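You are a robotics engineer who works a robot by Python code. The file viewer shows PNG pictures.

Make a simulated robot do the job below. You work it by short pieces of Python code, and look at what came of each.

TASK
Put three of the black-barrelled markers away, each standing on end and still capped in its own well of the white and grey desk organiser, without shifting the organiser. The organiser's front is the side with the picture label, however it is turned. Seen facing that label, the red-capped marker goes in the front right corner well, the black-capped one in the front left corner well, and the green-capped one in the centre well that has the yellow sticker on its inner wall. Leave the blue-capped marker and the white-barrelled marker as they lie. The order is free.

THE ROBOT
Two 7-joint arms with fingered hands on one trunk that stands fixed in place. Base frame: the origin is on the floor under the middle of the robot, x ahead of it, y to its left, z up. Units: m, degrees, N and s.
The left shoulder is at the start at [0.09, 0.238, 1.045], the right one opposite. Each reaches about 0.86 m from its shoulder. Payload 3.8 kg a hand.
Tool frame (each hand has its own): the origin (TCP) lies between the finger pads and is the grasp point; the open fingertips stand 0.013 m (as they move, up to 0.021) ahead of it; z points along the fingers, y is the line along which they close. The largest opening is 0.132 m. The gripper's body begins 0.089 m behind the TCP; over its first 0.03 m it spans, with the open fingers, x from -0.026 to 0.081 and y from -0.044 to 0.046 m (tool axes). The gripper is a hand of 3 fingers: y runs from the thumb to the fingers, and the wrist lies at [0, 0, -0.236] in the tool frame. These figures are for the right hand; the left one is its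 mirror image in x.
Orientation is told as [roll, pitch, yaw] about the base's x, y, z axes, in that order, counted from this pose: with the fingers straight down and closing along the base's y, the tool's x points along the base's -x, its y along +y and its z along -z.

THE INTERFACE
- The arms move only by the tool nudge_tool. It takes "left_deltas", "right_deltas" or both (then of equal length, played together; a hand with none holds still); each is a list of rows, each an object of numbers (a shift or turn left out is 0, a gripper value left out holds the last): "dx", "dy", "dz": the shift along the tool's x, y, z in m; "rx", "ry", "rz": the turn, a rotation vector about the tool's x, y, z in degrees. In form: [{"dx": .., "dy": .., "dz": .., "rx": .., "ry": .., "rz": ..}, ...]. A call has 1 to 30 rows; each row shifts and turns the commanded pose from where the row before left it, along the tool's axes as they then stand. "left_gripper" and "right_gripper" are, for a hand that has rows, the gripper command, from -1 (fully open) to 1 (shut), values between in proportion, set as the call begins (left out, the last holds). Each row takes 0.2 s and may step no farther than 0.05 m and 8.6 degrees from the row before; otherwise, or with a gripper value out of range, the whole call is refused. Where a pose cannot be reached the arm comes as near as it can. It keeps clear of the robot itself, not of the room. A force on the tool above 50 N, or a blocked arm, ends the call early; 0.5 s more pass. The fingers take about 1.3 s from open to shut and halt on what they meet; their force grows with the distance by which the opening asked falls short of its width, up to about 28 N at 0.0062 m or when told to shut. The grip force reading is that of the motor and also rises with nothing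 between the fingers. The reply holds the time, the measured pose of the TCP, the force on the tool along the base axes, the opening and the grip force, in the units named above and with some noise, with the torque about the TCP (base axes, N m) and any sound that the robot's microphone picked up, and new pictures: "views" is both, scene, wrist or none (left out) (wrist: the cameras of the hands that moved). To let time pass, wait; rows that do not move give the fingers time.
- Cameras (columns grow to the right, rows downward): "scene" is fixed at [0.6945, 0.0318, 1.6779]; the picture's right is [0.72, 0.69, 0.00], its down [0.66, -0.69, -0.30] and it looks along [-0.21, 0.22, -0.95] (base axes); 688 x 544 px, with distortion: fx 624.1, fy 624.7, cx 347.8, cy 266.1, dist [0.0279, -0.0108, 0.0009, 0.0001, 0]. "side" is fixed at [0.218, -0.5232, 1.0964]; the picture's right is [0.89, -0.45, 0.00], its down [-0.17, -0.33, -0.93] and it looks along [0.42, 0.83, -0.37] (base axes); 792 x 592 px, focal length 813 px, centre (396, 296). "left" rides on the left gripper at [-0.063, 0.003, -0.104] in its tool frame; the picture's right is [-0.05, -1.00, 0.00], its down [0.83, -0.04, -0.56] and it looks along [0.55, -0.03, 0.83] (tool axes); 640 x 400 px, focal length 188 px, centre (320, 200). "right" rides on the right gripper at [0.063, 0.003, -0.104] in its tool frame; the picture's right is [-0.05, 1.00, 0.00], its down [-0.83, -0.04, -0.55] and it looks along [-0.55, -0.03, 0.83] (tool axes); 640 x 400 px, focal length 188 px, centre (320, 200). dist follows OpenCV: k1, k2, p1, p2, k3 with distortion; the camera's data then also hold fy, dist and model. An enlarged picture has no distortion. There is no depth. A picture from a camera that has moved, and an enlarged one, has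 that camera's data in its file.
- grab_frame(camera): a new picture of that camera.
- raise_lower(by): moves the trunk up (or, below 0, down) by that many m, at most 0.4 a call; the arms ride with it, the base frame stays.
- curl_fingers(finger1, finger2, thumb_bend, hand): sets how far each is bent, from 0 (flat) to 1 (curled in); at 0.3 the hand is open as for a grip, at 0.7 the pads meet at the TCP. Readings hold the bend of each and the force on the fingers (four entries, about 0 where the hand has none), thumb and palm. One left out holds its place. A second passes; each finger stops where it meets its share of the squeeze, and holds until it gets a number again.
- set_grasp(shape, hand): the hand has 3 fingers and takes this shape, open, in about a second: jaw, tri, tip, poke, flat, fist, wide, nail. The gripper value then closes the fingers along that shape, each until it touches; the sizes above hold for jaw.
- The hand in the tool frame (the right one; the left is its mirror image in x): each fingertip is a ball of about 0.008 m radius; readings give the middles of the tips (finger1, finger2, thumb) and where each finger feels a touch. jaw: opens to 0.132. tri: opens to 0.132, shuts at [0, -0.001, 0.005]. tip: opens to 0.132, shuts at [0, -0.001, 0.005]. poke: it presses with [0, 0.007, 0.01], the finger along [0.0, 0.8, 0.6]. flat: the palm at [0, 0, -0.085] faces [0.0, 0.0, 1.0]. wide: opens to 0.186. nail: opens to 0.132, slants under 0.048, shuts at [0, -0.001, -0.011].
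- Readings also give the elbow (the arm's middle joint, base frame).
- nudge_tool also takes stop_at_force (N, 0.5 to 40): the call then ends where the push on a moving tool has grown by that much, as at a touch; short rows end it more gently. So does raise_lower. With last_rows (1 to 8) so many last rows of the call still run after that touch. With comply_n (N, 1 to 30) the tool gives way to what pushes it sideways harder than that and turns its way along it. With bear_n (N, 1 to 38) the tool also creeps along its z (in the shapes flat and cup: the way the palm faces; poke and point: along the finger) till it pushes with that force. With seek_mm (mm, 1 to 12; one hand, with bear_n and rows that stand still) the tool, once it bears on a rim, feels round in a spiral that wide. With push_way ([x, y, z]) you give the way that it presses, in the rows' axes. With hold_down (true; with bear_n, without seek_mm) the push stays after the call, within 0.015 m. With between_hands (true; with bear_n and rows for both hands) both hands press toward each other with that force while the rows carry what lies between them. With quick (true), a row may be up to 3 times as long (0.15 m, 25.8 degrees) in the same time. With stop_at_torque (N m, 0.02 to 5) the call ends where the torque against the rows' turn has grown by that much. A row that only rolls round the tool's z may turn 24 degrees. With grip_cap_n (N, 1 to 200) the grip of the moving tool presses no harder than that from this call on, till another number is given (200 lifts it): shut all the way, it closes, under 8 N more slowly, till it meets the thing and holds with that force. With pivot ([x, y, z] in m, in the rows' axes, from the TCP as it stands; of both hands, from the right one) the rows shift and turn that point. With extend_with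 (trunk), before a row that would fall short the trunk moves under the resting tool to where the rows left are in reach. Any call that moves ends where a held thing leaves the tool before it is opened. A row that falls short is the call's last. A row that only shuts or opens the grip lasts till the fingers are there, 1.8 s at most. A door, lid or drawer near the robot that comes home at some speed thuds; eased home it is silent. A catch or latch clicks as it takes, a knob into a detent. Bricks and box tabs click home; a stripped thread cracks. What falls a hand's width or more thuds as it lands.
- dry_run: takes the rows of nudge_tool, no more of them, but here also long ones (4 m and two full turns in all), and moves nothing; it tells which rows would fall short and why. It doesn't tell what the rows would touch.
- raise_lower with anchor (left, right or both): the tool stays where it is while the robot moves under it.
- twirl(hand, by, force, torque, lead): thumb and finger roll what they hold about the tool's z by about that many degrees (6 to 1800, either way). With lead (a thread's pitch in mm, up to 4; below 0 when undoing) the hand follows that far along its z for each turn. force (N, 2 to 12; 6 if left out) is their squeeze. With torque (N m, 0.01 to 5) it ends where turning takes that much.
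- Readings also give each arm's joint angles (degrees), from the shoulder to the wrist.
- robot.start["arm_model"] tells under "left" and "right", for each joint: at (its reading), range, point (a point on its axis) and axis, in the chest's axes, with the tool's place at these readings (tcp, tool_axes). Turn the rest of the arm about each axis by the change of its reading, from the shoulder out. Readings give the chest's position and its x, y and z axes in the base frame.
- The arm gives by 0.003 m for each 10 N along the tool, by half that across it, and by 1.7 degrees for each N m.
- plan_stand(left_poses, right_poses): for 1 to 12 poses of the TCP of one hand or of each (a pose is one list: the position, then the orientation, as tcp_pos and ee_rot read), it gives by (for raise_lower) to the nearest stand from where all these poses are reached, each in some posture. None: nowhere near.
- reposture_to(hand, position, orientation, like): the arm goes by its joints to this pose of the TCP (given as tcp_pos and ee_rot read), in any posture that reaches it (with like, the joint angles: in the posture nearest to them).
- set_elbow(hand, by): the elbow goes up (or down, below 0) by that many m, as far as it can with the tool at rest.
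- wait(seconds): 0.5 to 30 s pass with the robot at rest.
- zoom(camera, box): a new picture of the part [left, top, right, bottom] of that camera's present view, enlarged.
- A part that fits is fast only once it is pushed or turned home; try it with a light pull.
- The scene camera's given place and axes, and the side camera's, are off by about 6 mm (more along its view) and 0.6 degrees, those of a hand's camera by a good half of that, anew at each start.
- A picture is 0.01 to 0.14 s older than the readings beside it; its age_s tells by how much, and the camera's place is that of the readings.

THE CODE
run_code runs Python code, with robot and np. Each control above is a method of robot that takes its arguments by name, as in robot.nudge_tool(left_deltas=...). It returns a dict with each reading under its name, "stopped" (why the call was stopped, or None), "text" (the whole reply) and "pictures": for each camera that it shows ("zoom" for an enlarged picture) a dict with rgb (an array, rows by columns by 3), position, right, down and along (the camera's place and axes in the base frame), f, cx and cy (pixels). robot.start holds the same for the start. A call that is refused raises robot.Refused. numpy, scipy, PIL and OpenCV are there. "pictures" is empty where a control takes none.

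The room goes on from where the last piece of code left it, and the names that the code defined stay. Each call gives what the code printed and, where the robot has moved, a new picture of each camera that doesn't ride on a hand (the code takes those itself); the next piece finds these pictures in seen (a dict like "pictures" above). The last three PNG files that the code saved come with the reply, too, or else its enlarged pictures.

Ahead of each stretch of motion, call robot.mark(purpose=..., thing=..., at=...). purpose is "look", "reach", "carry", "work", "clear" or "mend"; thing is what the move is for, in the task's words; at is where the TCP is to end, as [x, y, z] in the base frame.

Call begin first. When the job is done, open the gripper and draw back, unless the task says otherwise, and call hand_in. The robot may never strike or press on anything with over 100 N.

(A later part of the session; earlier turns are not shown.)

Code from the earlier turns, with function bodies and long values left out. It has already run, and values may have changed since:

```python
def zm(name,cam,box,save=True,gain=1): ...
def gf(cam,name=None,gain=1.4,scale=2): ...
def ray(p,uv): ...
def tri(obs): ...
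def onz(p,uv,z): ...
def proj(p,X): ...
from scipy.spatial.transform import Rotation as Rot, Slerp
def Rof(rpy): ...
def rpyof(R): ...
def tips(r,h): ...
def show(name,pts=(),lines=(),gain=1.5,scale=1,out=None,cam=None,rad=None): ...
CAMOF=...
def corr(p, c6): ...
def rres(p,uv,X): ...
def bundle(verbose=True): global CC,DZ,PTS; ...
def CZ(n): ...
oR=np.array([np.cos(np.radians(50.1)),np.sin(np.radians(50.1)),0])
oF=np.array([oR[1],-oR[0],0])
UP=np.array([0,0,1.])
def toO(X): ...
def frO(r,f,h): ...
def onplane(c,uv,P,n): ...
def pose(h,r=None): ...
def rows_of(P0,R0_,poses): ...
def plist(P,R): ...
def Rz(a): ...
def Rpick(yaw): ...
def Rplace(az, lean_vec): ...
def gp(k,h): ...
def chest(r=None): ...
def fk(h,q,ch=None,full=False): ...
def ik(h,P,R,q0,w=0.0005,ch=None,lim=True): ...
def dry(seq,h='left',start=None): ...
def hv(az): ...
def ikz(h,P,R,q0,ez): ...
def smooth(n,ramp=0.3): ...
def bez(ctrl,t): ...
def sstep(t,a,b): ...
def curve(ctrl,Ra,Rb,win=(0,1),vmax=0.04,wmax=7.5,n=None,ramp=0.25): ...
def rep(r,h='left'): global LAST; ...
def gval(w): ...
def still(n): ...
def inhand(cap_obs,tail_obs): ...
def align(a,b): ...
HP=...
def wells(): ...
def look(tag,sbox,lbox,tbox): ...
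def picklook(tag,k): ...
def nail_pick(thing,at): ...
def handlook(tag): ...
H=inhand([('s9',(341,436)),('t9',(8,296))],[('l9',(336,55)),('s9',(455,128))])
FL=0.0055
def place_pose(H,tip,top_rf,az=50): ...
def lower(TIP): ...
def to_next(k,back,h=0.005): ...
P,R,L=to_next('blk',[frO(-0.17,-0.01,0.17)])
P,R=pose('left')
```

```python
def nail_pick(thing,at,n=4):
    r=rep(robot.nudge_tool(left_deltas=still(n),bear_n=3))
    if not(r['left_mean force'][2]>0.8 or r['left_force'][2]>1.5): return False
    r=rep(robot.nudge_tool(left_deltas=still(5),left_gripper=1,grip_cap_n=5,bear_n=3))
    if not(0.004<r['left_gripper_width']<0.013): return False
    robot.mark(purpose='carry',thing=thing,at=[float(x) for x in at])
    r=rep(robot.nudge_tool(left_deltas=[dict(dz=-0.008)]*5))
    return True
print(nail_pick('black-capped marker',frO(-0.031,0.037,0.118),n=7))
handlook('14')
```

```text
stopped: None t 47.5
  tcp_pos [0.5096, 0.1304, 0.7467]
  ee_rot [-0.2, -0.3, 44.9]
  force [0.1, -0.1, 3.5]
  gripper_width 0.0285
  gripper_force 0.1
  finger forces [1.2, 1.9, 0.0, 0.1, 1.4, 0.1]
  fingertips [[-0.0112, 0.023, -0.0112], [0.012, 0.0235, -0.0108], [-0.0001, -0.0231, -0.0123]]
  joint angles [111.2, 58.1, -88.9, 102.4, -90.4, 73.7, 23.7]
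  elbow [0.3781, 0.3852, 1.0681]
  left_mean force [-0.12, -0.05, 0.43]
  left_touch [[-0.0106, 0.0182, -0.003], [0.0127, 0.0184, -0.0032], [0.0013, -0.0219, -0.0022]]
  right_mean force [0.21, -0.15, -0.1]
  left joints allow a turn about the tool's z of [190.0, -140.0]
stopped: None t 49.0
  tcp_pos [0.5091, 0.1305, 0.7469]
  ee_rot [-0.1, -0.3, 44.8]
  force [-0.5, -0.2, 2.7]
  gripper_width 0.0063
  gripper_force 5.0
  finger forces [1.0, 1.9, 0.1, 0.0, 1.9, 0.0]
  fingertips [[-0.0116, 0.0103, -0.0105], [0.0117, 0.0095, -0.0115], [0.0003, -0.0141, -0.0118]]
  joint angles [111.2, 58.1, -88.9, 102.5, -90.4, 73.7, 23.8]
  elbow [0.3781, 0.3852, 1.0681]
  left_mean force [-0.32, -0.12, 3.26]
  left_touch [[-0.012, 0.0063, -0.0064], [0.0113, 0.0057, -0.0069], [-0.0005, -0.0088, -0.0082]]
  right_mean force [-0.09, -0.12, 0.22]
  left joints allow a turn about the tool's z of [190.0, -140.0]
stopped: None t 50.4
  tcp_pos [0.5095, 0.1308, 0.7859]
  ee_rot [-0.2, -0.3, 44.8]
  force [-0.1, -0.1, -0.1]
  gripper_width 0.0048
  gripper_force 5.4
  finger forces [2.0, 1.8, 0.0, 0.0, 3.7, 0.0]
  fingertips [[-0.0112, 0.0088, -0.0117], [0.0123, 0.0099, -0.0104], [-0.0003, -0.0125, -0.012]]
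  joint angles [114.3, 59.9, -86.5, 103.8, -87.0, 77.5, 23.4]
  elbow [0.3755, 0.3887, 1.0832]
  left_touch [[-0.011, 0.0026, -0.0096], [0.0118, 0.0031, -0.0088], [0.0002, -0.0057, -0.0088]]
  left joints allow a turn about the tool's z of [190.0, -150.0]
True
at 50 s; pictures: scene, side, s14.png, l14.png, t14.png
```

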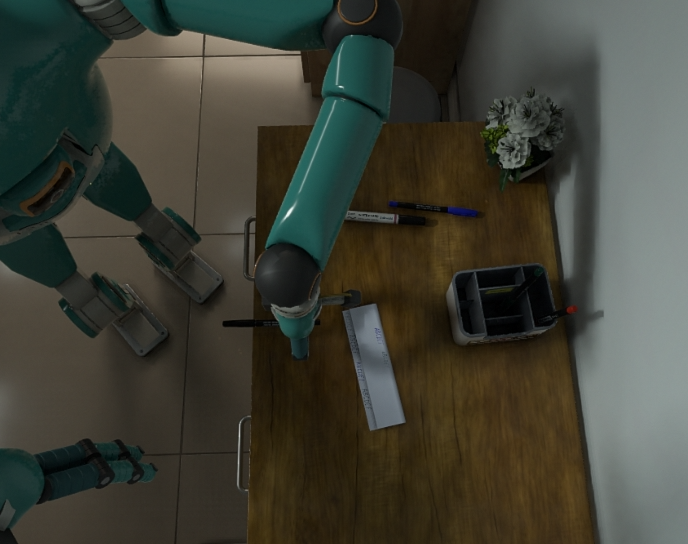

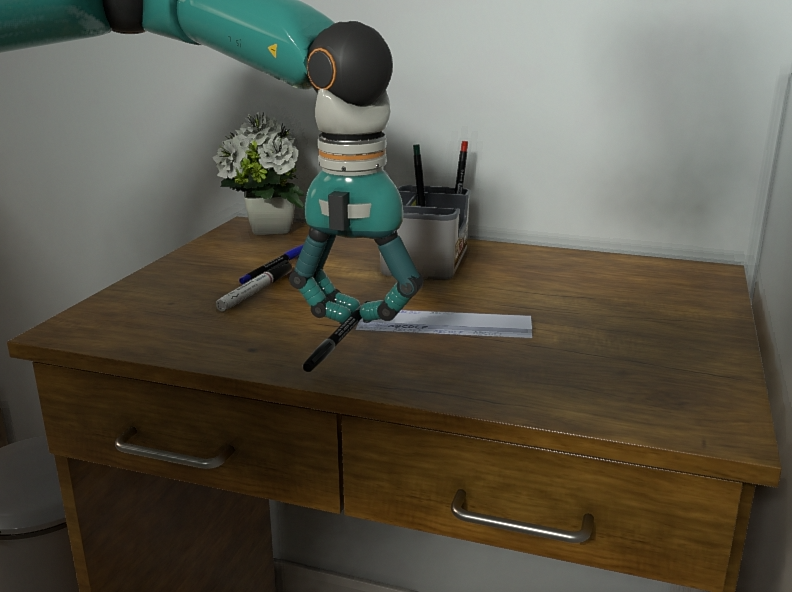

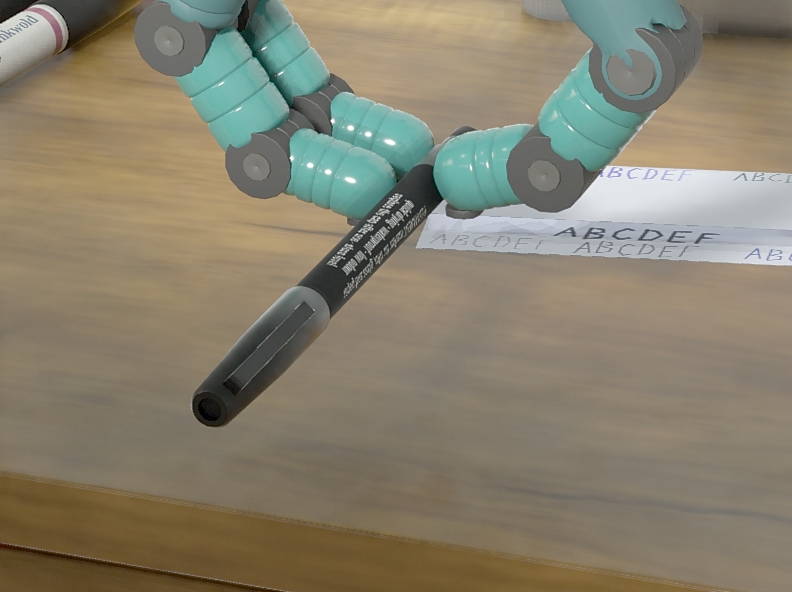

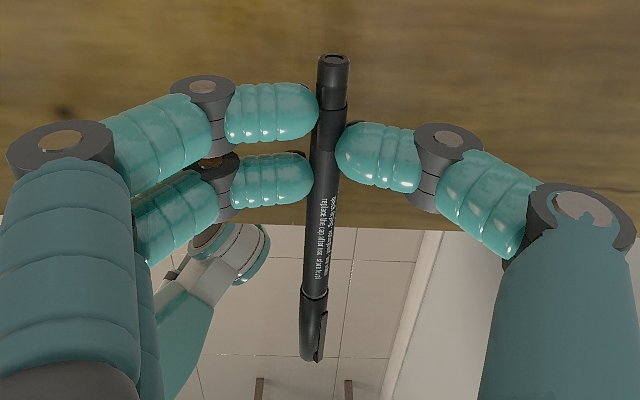

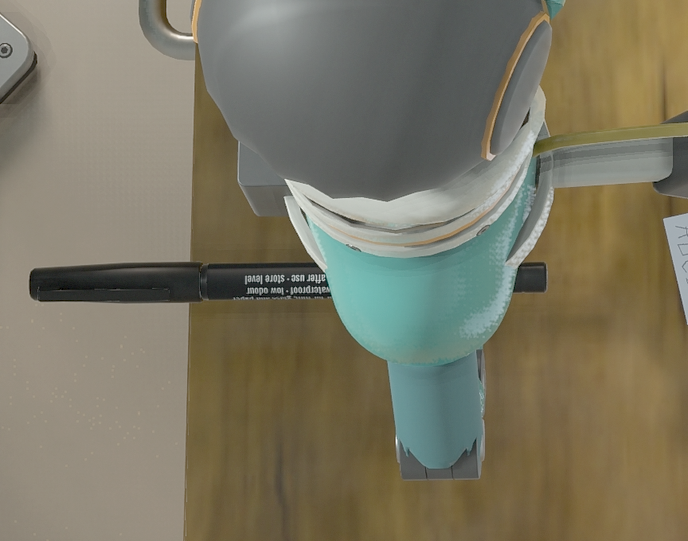

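```python
H=inhand([('s14',(209,408)),('t14',(30,285))],[('l14',(334,59)),('t14',(546,277))])
TIP=(-0.0520,0.0285)
Pp,Rp=place_pose(H,(*TIP,FL),(-0.0438,0.0352),az=48)
print(toO(Pp),rpyof(Rp)); 
for x in HP: print(x,toO(Pp+Rp@x))
P,R=pose('left'); Th=Pp+np.array([0,0,0.095])
L=curve([P,P+[0.01,0.01,0.15],Th-0.10*oR-0.01*oF+0.05*UP,Th],R,Rp,win=(0.03,.92),vmax=0.035,wmax=6.8)
print(len(L))
for p_,r_ in L: print(toO(p_),toO(p_+r_@H[0]),'wrist',p_+r_@[0,0,-.236])
print(robot.dry_run(left_deltas=rows_of(P,R,L+[(Pp,Rp)]))['text'])
```

```text
cap [ 0.1157 -0.0018 -0.0077] [0.2, 0.2] tail [-0.0262 -0.0028 -0.011 ] [0.7, 0.7] len 0.14200275873179943
[-0.0293  0.0363  0.119 ] [ 30.0496 -81.2068  18.1027]
[ 0.0425 -0.009  -0.104 ] [-0.1382  0.0388  0.0901]
[ 0.0425 -0.009  -0.134 ] [-0.1679  0.038   0.094 ]
[ 0.0425  0.006  -0.104 ] [-0.1376  0.0239  0.0912]
[ 0.0425  0.006  -0.134 ] [-0.1674  0.023   0.0952]
[ 0.026 -0.04  -0.089] [-0.1224  0.0715  0.102 ]
[ 0.026  0.    -0.089] [-0.1209  0.0316  0.1051]
[ 0.026  0.04  -0.089] [-0.1193 -0.0082  0.1081]
[ 0.023  0.01  -0.011] [-0.0428  0.0241  0.0985]
[ 0.023  0.04  -0.015] [-0.0456 -0.0059  0.1013]
[ 0.023  0.06  -0.04 ] [-0.0696 -0.0265  0.1061]
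[ 0.032  0.    -0.16 ] [-0.192   0.0291  0.1085]
[ 0.042  0.    -0.236] [-0.2686  0.0261  0.1087]
23
[-0.2885 -0.0096  0.0401] [-0.4039 -0.0184  0.0472] wrist [0.5083 0.1307 1.0249]
[-0.2874 -0.0094  0.049 ] [-0.4028 -0.0183  0.0561] wrist [0.5091 0.1315 1.0338]
[-0.2848 -0.009   0.0636] [-0.4003 -0.0179  0.0701] wrist [0.5103 0.1323 1.0484]
[-0.28   -0.0081  0.0826] [-0.3956 -0.017   0.0862] wrist [0.5101 0.1309 1.0672]
[-0.2727 -0.0067  0.1033] [-0.3883 -0.0156  0.1008] wrist [0.5078 0.1263 1.0871]
[-0.263  -0.0047  0.1237] [-0.378  -0.0137  0.112 ] wrist [0.5033 0.1184 1.1052]
[-0.2522 -0.0024  0.1414] [-0.3657 -0.0115  0.119 ] wrist [0.4978 0.109  1.1182]
[-0.2411 -0.0001  0.1564] [-0.3518 -0.0092  0.123 ] wrist [0.4922 0.0995 1.1262]
[-0.2297  0.0023  0.1693] [-0.3365 -0.0068  0.1249] wrist [0.487  0.0903 1.1296]
[-0.2179  0.0047  0.1806] [-0.3195 -0.0043  0.1256] wrist [0.4825 0.0819 1.1291]
[-0.2056  0.0072  0.1907] [-0.3011 -0.0017  0.1254] wrist [0.4792 0.0748 1.1251]
[-0.1929  0.0097  0.1995] [-0.281   0.0009  0.1247] wrist [0.4771 0.069  1.1179]
[-0.1795  0.0124  0.2074] [-0.2594  0.0037  0.1237] wrist [0.4767 0.0651 1.1078]
[-0.1653  0.0151  0.2142] [-0.2362  0.0065  0.1228] wrist [0.4781 0.0631 1.0951]
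[-0.1502  0.018   0.22  ] [-0.2113  0.0095  0.1218] wrist [0.4817 0.0636 1.0802]
[-0.1337  0.021   0.2247] [-0.1846  0.0127  0.1208] wrist [0.4878 0.0667 1.0633]
[-0.1152  0.0242  0.228 ] [-0.1557  0.0161  0.1196] wrist [0.497  0.0731 1.045 ]
[-0.0945  0.0276  0.2292] [-0.1257  0.0197  0.1178] wrist [0.5095 0.0831 1.0267]
[-0.0737  0.0307  0.2277] [-0.0985  0.0229  0.1147] wrist [0.5237 0.0954 1.0122]
[-0.0543  0.0334  0.2236] [-0.077   0.0256  0.1101] wrist [0.5377 0.1081 1.0037]
[-0.0402  0.0351  0.2189] [-0.0629  0.0273  0.1054] wrist [0.5481 0.1178 0.9989]
[-0.032   0.036   0.2153] [-0.0547  0.0282  0.1018] wrist [0.554  0.1235 0.9953]
[-0.0293  0.0363  0.214 ] [-0.052   0.0285  0.1005] wrist [0.5559 0.1254 0.994 ]
every row is in reach
left fingertips at the last pose, as now bent (base frame): [[0.7, 0.3, 0.88], [0.695, 0.299, 0.857], [0.713, 0.284, 0.867]]
at 50 s; pictures: scene, side
```

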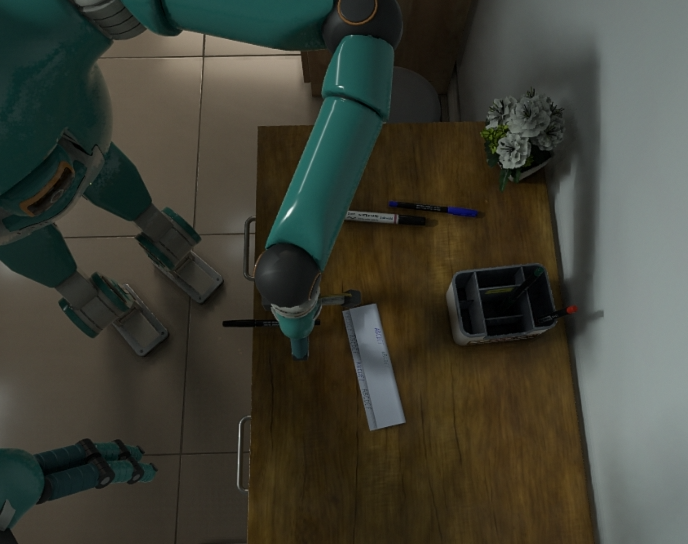

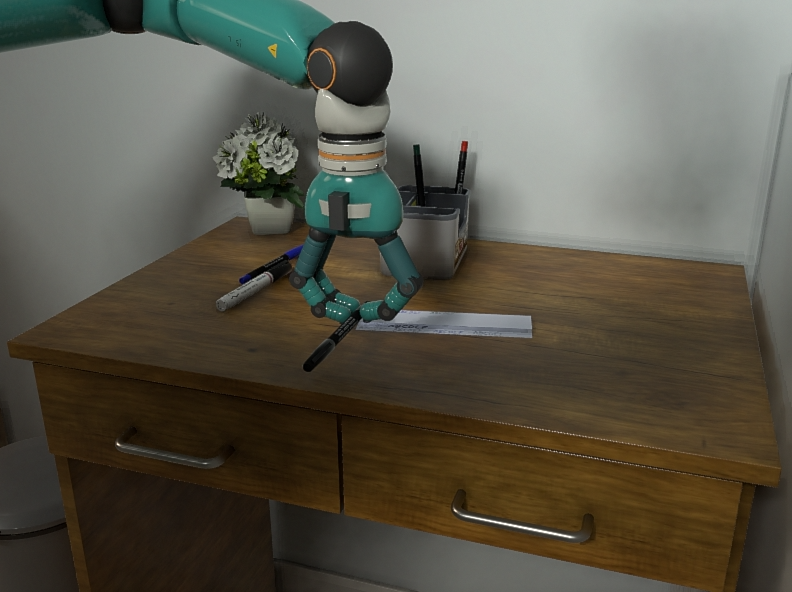

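```python
r=rep(robot.nudge_tool(left_deltas=rows_of(P,R,L)))
P,R=pose('left'); print('tip',toO(P+R@H[0]), 'rot err',Rot.from_matrix(R@Rp.T).as_rotvec(degrees=True))
look('15',[350,70,510,250],[220,170,420,350],[410,235,580,365])
```

```text
stopped: None t 55.3
  tcp_pos [0.7136, 0.3011, 0.9607]
  ee_rot [31.2, -80.9, 16.9]
  force [0.5, 0.3, -0.2]
  gripper_width 0.0048
  gripper_force 5.5
  finger forces [1.7, 1.8, 0.0, 0.1, 3.8, 0.0]
  fingertips [[-0.0112, 0.0088, -0.0117], [0.0125, 0.009, -0.0111], [-0.0003, -0.0125, -0.012]]
  joint angles [134.7, 47.5, -123.5, 89.2, -140.0, 95.6, 33.2]
  elbow [0.3907, 0.3108, 1.1606]
  left_touch [[-0.0115, 0.0034, -0.0082], [0.0121, 0.0032, -0.0097], [-0.0004, -0.0061, -0.0093]]
  left joints allow a turn about the tool's z of [210.0, -160.0]
tip [-0.0502  0.0293  0.0985] rot err [ 0.0784  0.3464 -0.0664]
at 55 s; pictures: scene, side, s15.png, l15.png, t15.png
```

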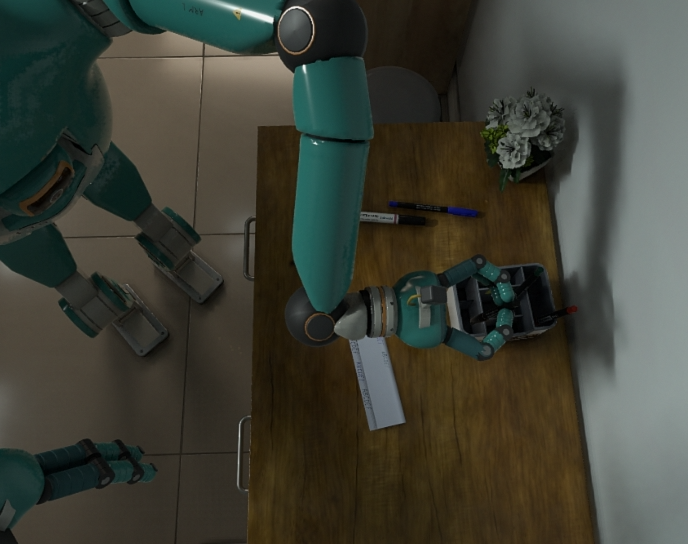

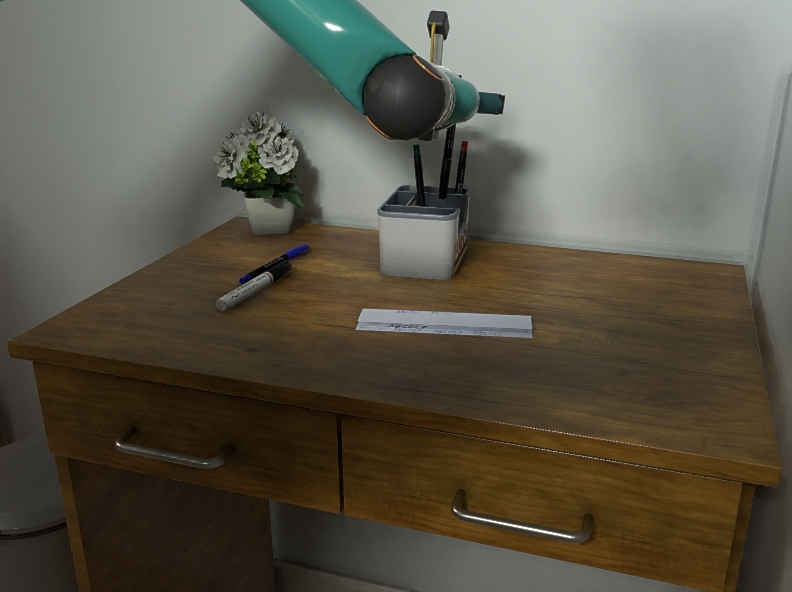

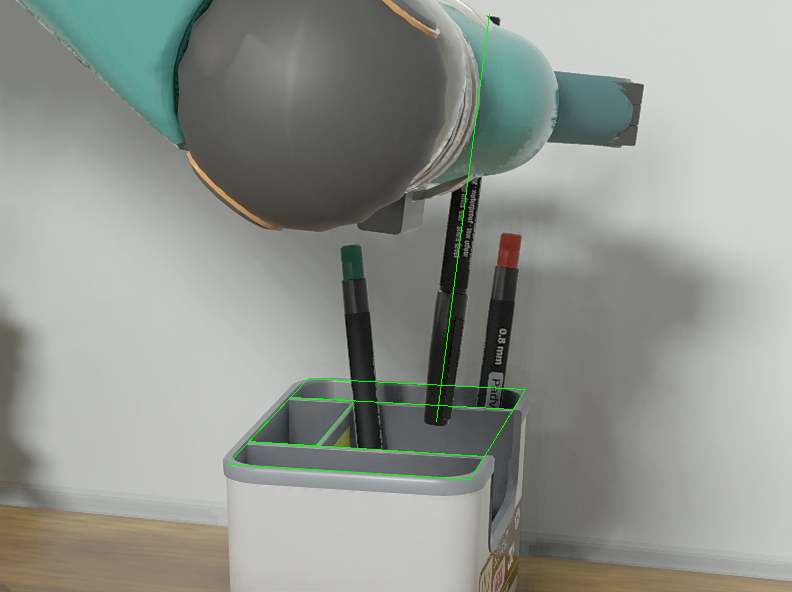

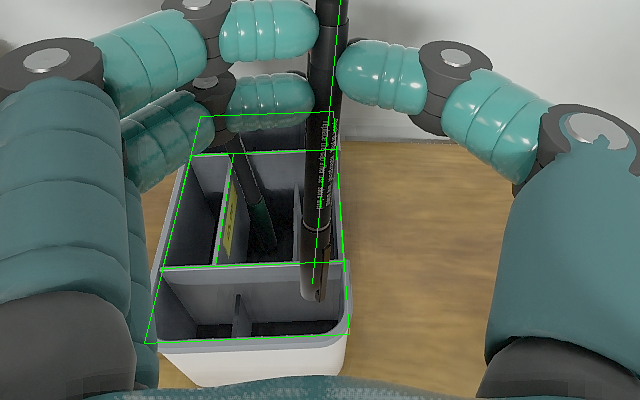

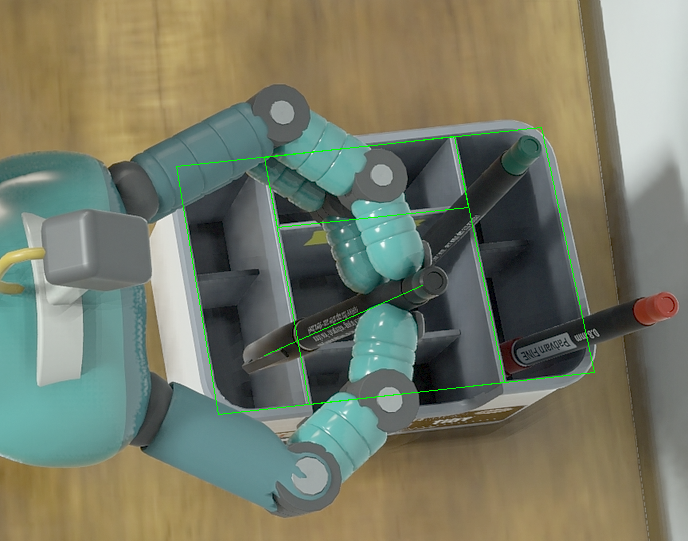

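```python
H2=inhand([('s15',(436,423)),('t15',(255,359)),('l15',(312,291))],[('t15',(433,281)),('s15',(489,17))])
P,R=pose('left'); print(toO(P+R@H2[0]),toO(P+R@H2[1]))
lower((-0.0517,0.0280))
look('16',[350,110,510,290],[220,130,420,350],[410,235,580,365])
```

```text
cap [ 0.116  -0.0022 -0.0108] [0.1, 0.5, 0.5] tail [-0.0253 -0.0017 -0.0073] [0.2, 0.2] len 0.1413700040716385
[-0.0533  0.0296  0.0987] [-0.0311  0.0414  0.2378]
every row is in reach
left fingertips at the last pose, as now bent (base frame): [[0.698, 0.299, 0.879], [0.695, 0.298, 0.856], [0.712, 0.283, 0.866]]
stopped: None t 57.2
  tcp_pos [0.7091, 0.3016, 0.8728]
  ee_rot [31.3, -81.0, 17.1]
  force [-0.2, 0.3, 1.6]
  gripper_width 0.0049
  gripper_force 4.7
  finger forces [1.9, 1.9, 0.0, 0.0, 4.1, 0.0]
  fingertips [[-0.0112, 0.0088, -0.0117], [0.0125, 0.009, -0.0111], [-0.0003, -0.0125, -0.012]]
  joint angles [125.0, 41.9, -125.1, 83.9, -142.8, 95.0, 40.7]
  elbow [0.4074, 0.2943, 1.1031]
  left_touch [[-0.0105, 0.003, -0.008], [0.0119, 0.003, -0.0094], [0.0001, -0.0056, -0.0084]]
  left joints allow a turn about the tool's z of [220.0, -140.0]
tip [-0.0526  0.0258  0.0106]
at 57 s; pictures: scene, side, s16.png, l16.png, t16.png
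```

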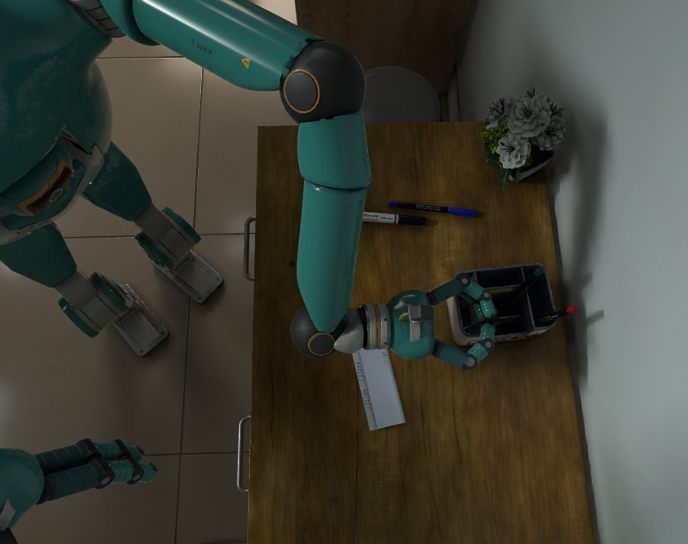

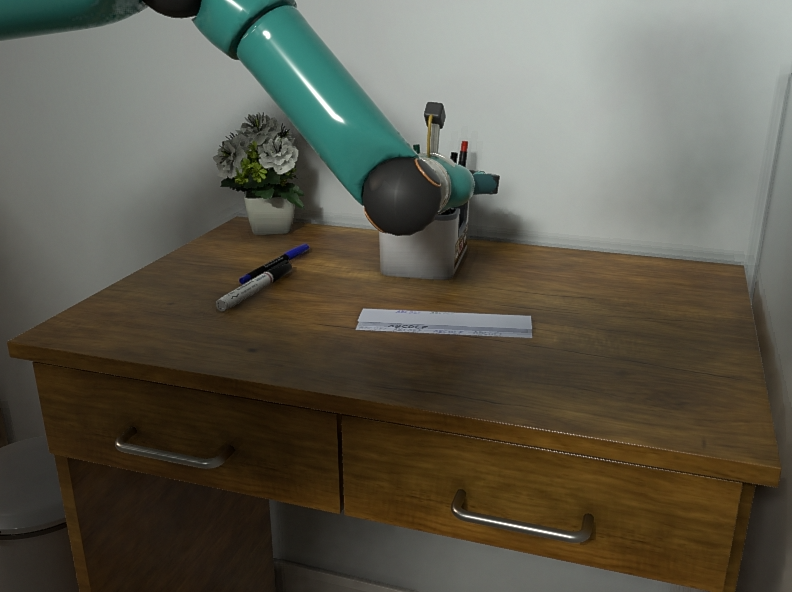

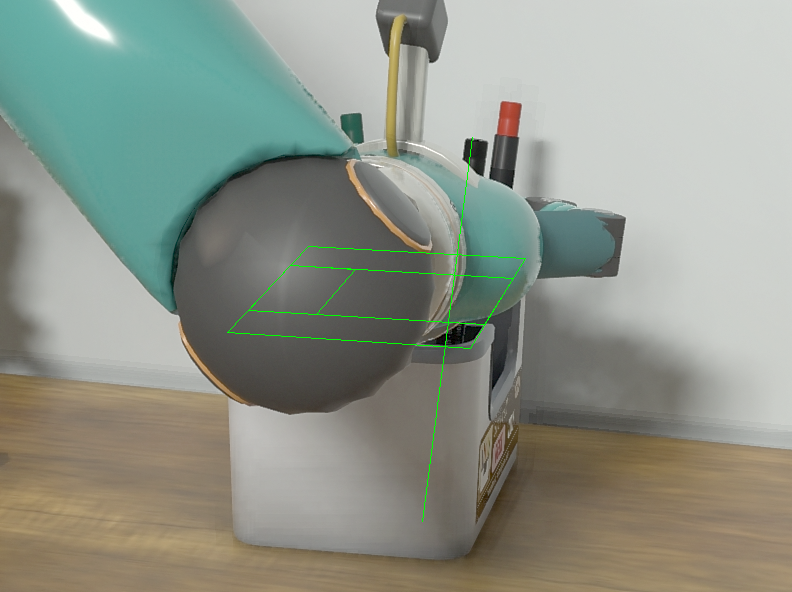

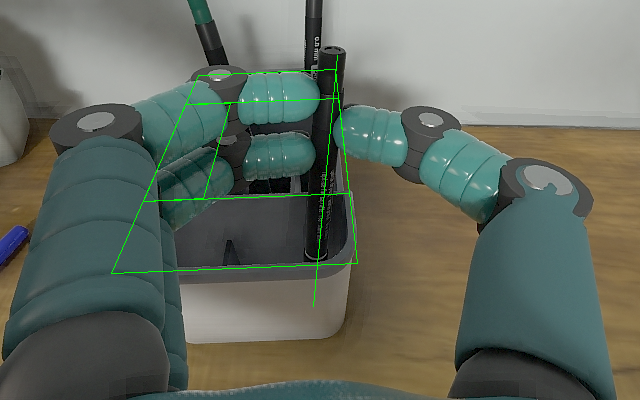

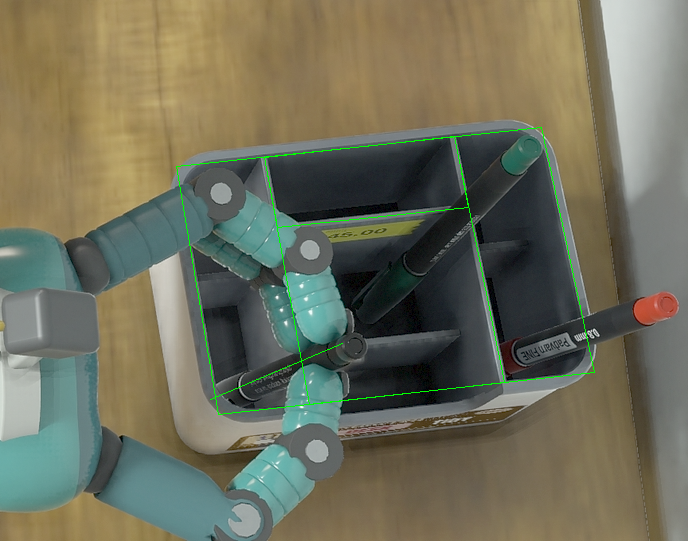

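```python
P,R=pose('left')
L=[(P-np.array([0,0,0.0015*i])+(0.0015*oR+0.0008*oF)*min(i,3)/3,R) for i in range(1,7)]
r=rep(robot.nudge_tool(left_deltas=rows_of(P,R,L),stop_at_force=1.5))
P,R=pose('left'); H=H2; print('tip',toO(P+R@H[0]))
look('17',[350,110,510,290],[220,130,420,350],[410,235,580,365])
```

```text
stopped: stopped in row 6 (left hand): the force on the tool changed by as much as was asked; the commanded pose now lies on the row's line, as far along as the tool got t 59.1
  tcp_pos [0.7119, 0.3012, 0.8665]
  ee_rot [31.0, -80.8, 17.3]
  force [-0.6, -0.1, 1.1]
  gripper_width 0.0051
  gripper_force 4.9
  finger forces [1.7, 2.0, 0.0, 0.0, 4.0, 0.0]
  fingertips [[-0.0112, 0.0088, -0.0117], [0.0125, 0.009, -0.0111], [-0.0003, -0.0125, -0.012]]
  joint angles [124.1, 41.5, -125.1, 82.8, -143.1, 94.4, 40.9]
  elbow [0.4088, 0.2917, 1.0989]
  left_touch [[-0.0106, 0.0027, -0.009], [0.0114, 0.0033, -0.0087], [-0.0005, -0.0062, -0.009]]
  left joints allow a turn about the tool's z of [220.0, -140.0]
  stopped in row 6 (left hand) the force on the tool changed by as much as was asked; the commanded pose now lies on the row's line, as far along as the tool got
tip [-0.0546  0.0283  0.0045]
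at 59 s; pictures: scene, side, s17.png, l17.png, t17.png
```

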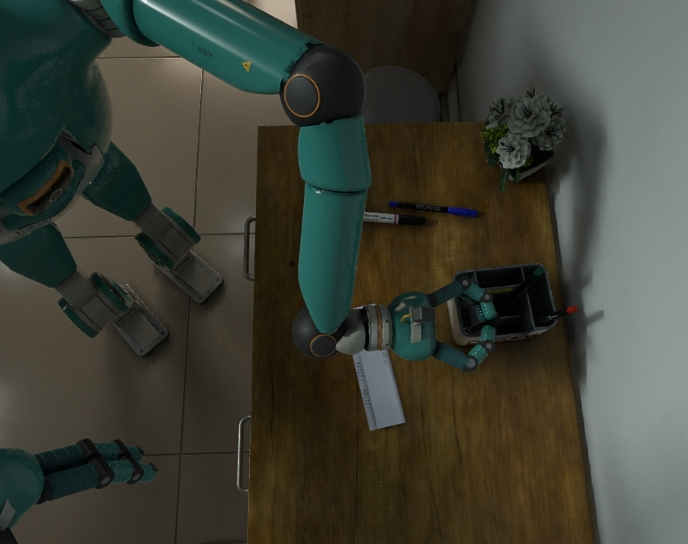

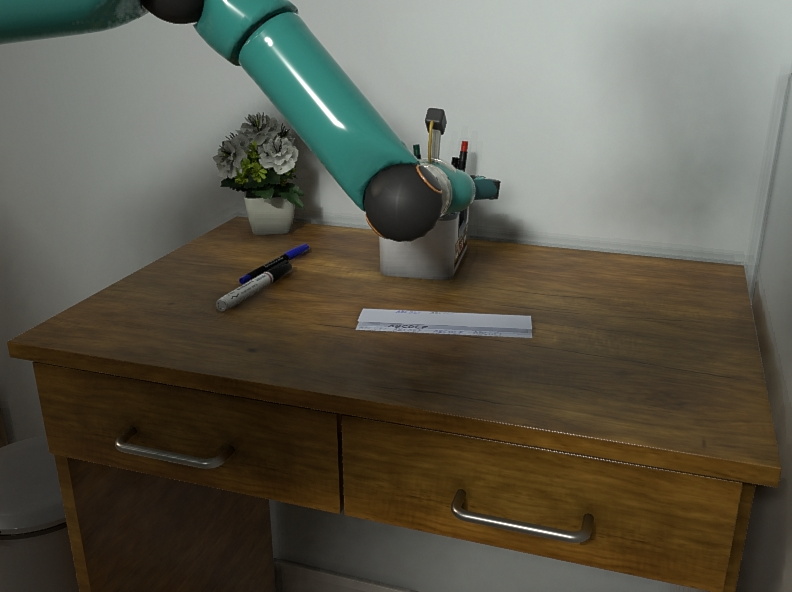

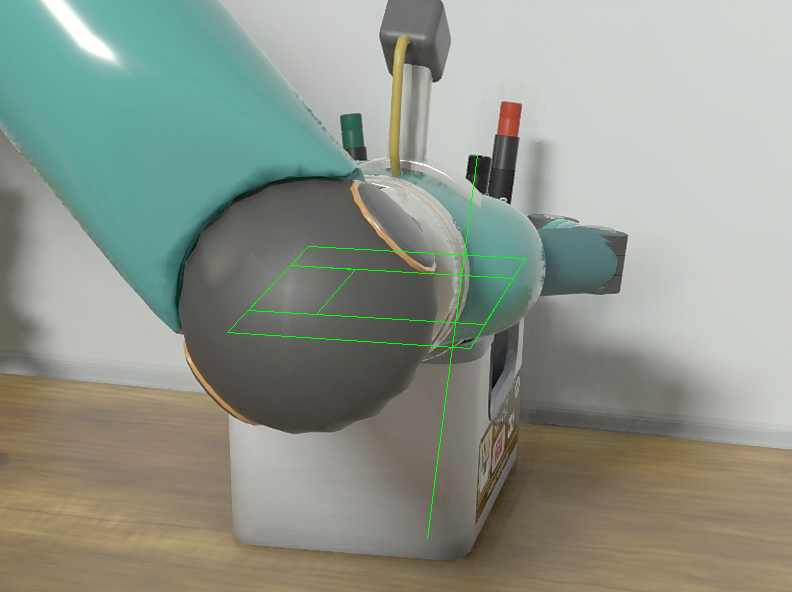

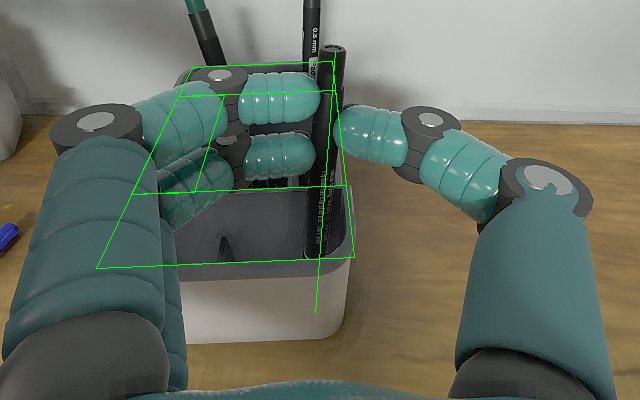

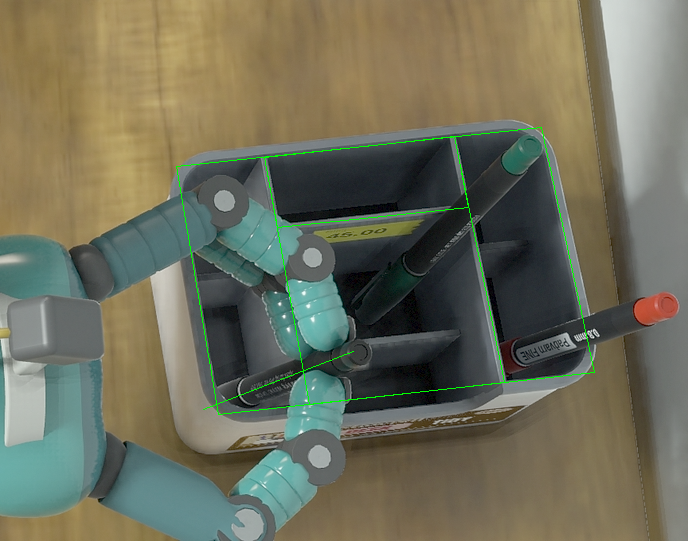

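```python
P,R=pose('left'); T=frO(-0.19,0.02,0.20)
robot.mark(purpose='clear',thing='black-capped marker',at=[float(x) for x in T])
L=[(P,R)]*3+curve([P,P-0.08*oR+0.03*UP,T],R,Rof([0,-50,45]),win=(0.15,1),vmax=0.035,wmax=7)
t=robot.dry_run(left_deltas=rows_of(P,R,L))['text']; print(len(L),t); assert 'every row' in t
r=rep(robot.nudge_tool(left_deltas=rows_of(P,R,L),left_gripper=-1))
zm('orgF','scene',[435,245,590,360],gain=2); CAMOF['orgF']='scene'
zm('orgFs','side',[345,125,515,290],gain=1.6); CAMOF['orgFs']='side'
gf('left','lF',gain=1.7); CAMOF['lF']='left'
```

```text
13 every row is in reach
left fingertips at the last pose, as now bent (base frame): [[0.588, 0.194, 0.964], [0.577, 0.183, 0.946], [0.598, 0.172, 0.956]]
stopped: None t 63.7
  tcp_pos [0.5929, 0.1878, 0.9475]
  ee_rot [-0.1, -50.4, 44.9]
  force [-0.2, -0.1, -1.0]
  gripper_width 0.1315
  gripper_force 0.0
  finger forces [0.0, 0.1, 0.0, 0.0, 0.0, 0.0]
  fingertips [[-0.0121, 0.0752, 0.0067], [0.012, 0.0739, 0.0061], [-0.0002, -0.0742, 0.0038]]
  joint angles [138.3, 52.9, -102.5, 108.3, -112.1, 99.7, 36.4]
  elbow [0.3727, 0.3283, 1.1924]
  left joints allow a turn about the tool's z of [210.0, -140.0]
orgF (541, 688, 3) {'position': array([0.6945, 0.0318, 1.6779]), 'right': array([0.72 , 0.694, 0.   ]), 'down': array([ 0.662 , -0.6868, -0.3001]), 'along': array([-0.2083,  0.2161, -0.9539]), 'f': 2784.9, 'cx': -388.6, 'cy': 108.8, 'age_s': 0.02}
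orgFs (592, 792, 3) {'position': array([ 0.218 , -0.5232,  1.0964]), 'right': array([ 0.8941, -0.4479,  0.    ]), 'down': array([-0.1673, -0.3339, -0.9277]), 'along': array([ 0.4155,  0.8294, -0.3734]), 'f': 2917.9, 'cx': 274.0, 'cy': 613.5, 'age_s': 0.036}
at 64 s; pictures: scene, side, orgF.png, orgFs.png, lF.png
```

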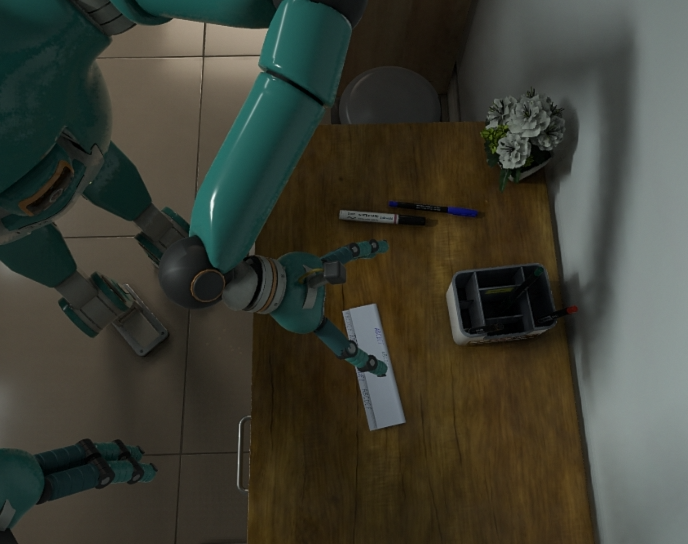

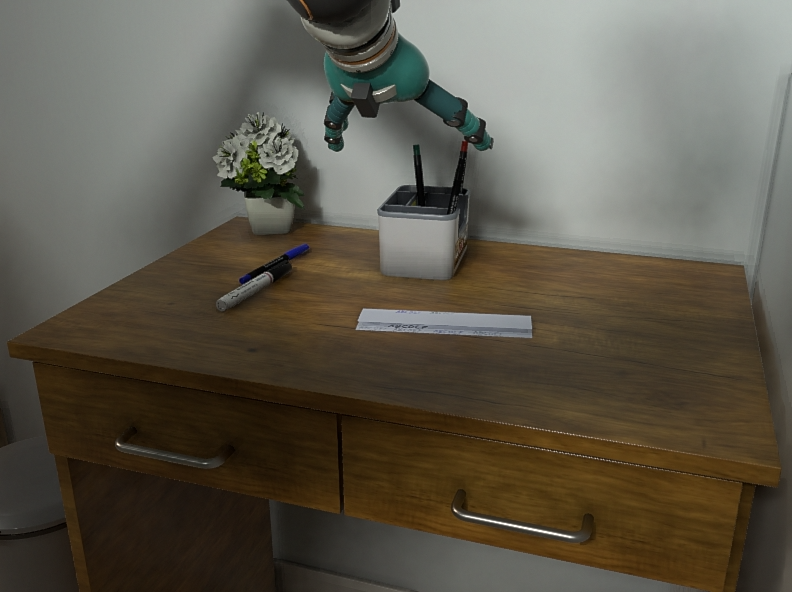

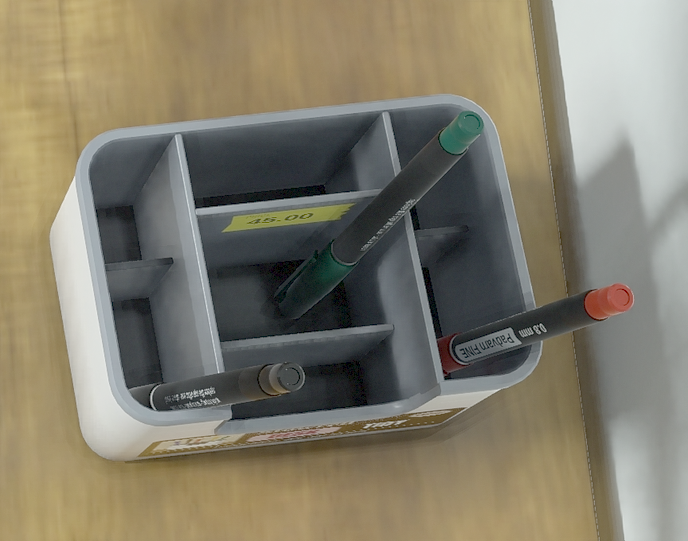

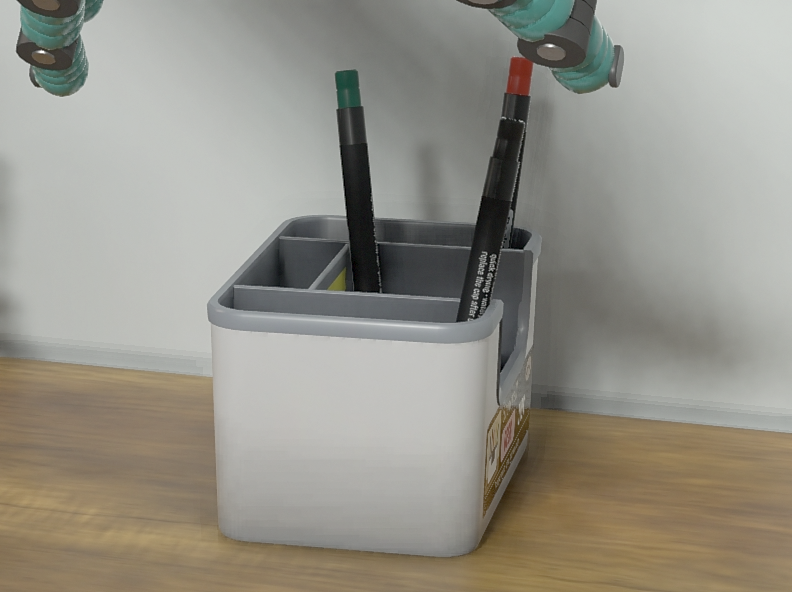

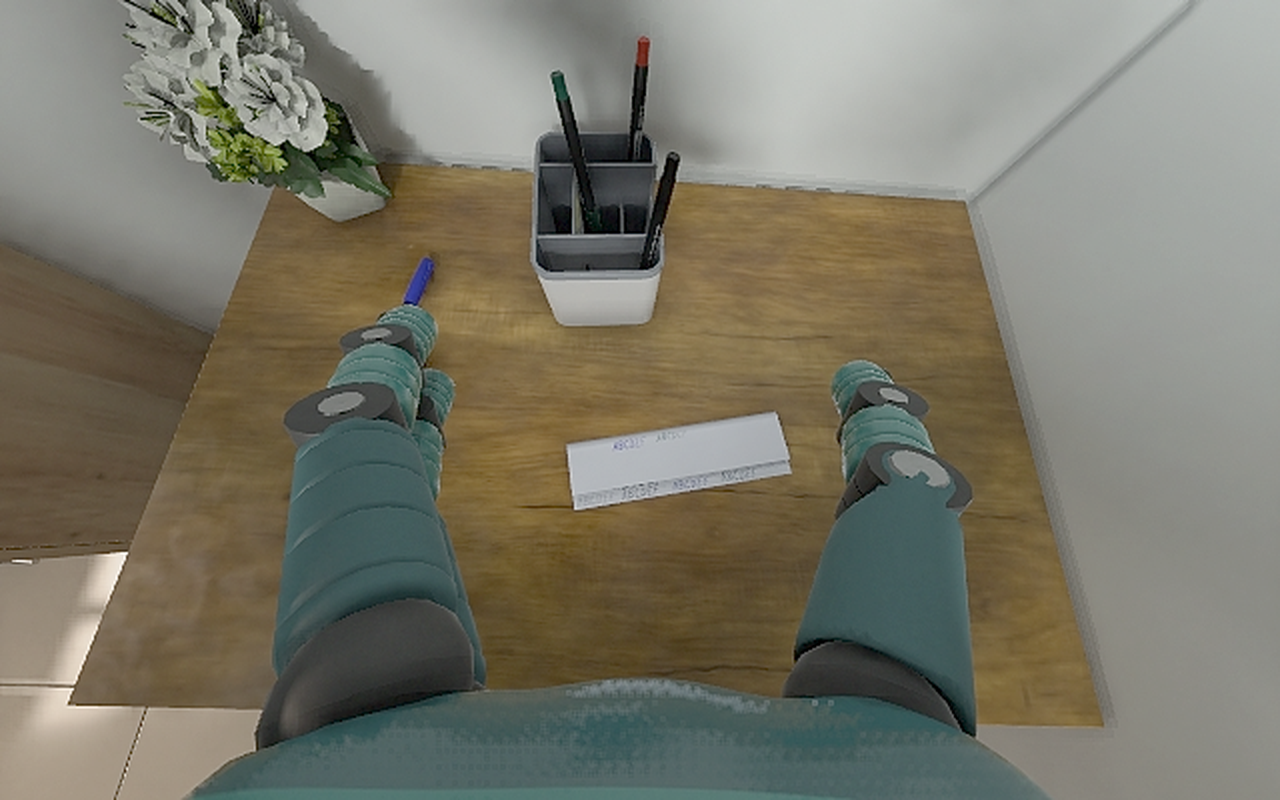

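```python
for k,a,b,tip in[('red',(619,297),(521,59),(0.0444,0.0256)),('grn',(470,123),(346,72),(0.015,-0.0016)),('blk',(291,376),(512,121),(-0.0546,0.0283))]:
    X,e=tri([(CZ('orgF'),a),(CZ('orgFs'),b)]); o=toO(X); d=o-np.r_[tip,0.005]
    print(k,o,e,'len',round(np.linalg.norm(d),4),'lean',round(np.degrees(np.arccos(d[2]/np.linalg.norm(d))),1))
for k,uv in[('o1',(178,136)),('o2',(385,113)),('o3',(197,212))]:
    print(k,1000*(onz(CZ('orgF'),uv,PTS[k][2])-PTS[k]))
```

```text
red [0.0708 0.0359 0.1426] [0.1, 0.1] len 0.1405 lean 11.6
grn [ 0.0386 -0.0218  0.1418] [0.0, 0.0] len 0.1403 lean 12.8
blk [-0.029   0.0485  0.1418] [0.1, 0.1] len 0.1407 lean 13.4
o1 [-0.1023 -0.2962  0.    ]
o2 [-0.2742 -0.1414  0.    ]
o3 [-0.2196 -0.0102  0.    ]
at 64 s; pictures: none, as the robot has not moved
```

Request:
hand_in()

```text
Handed in.
```

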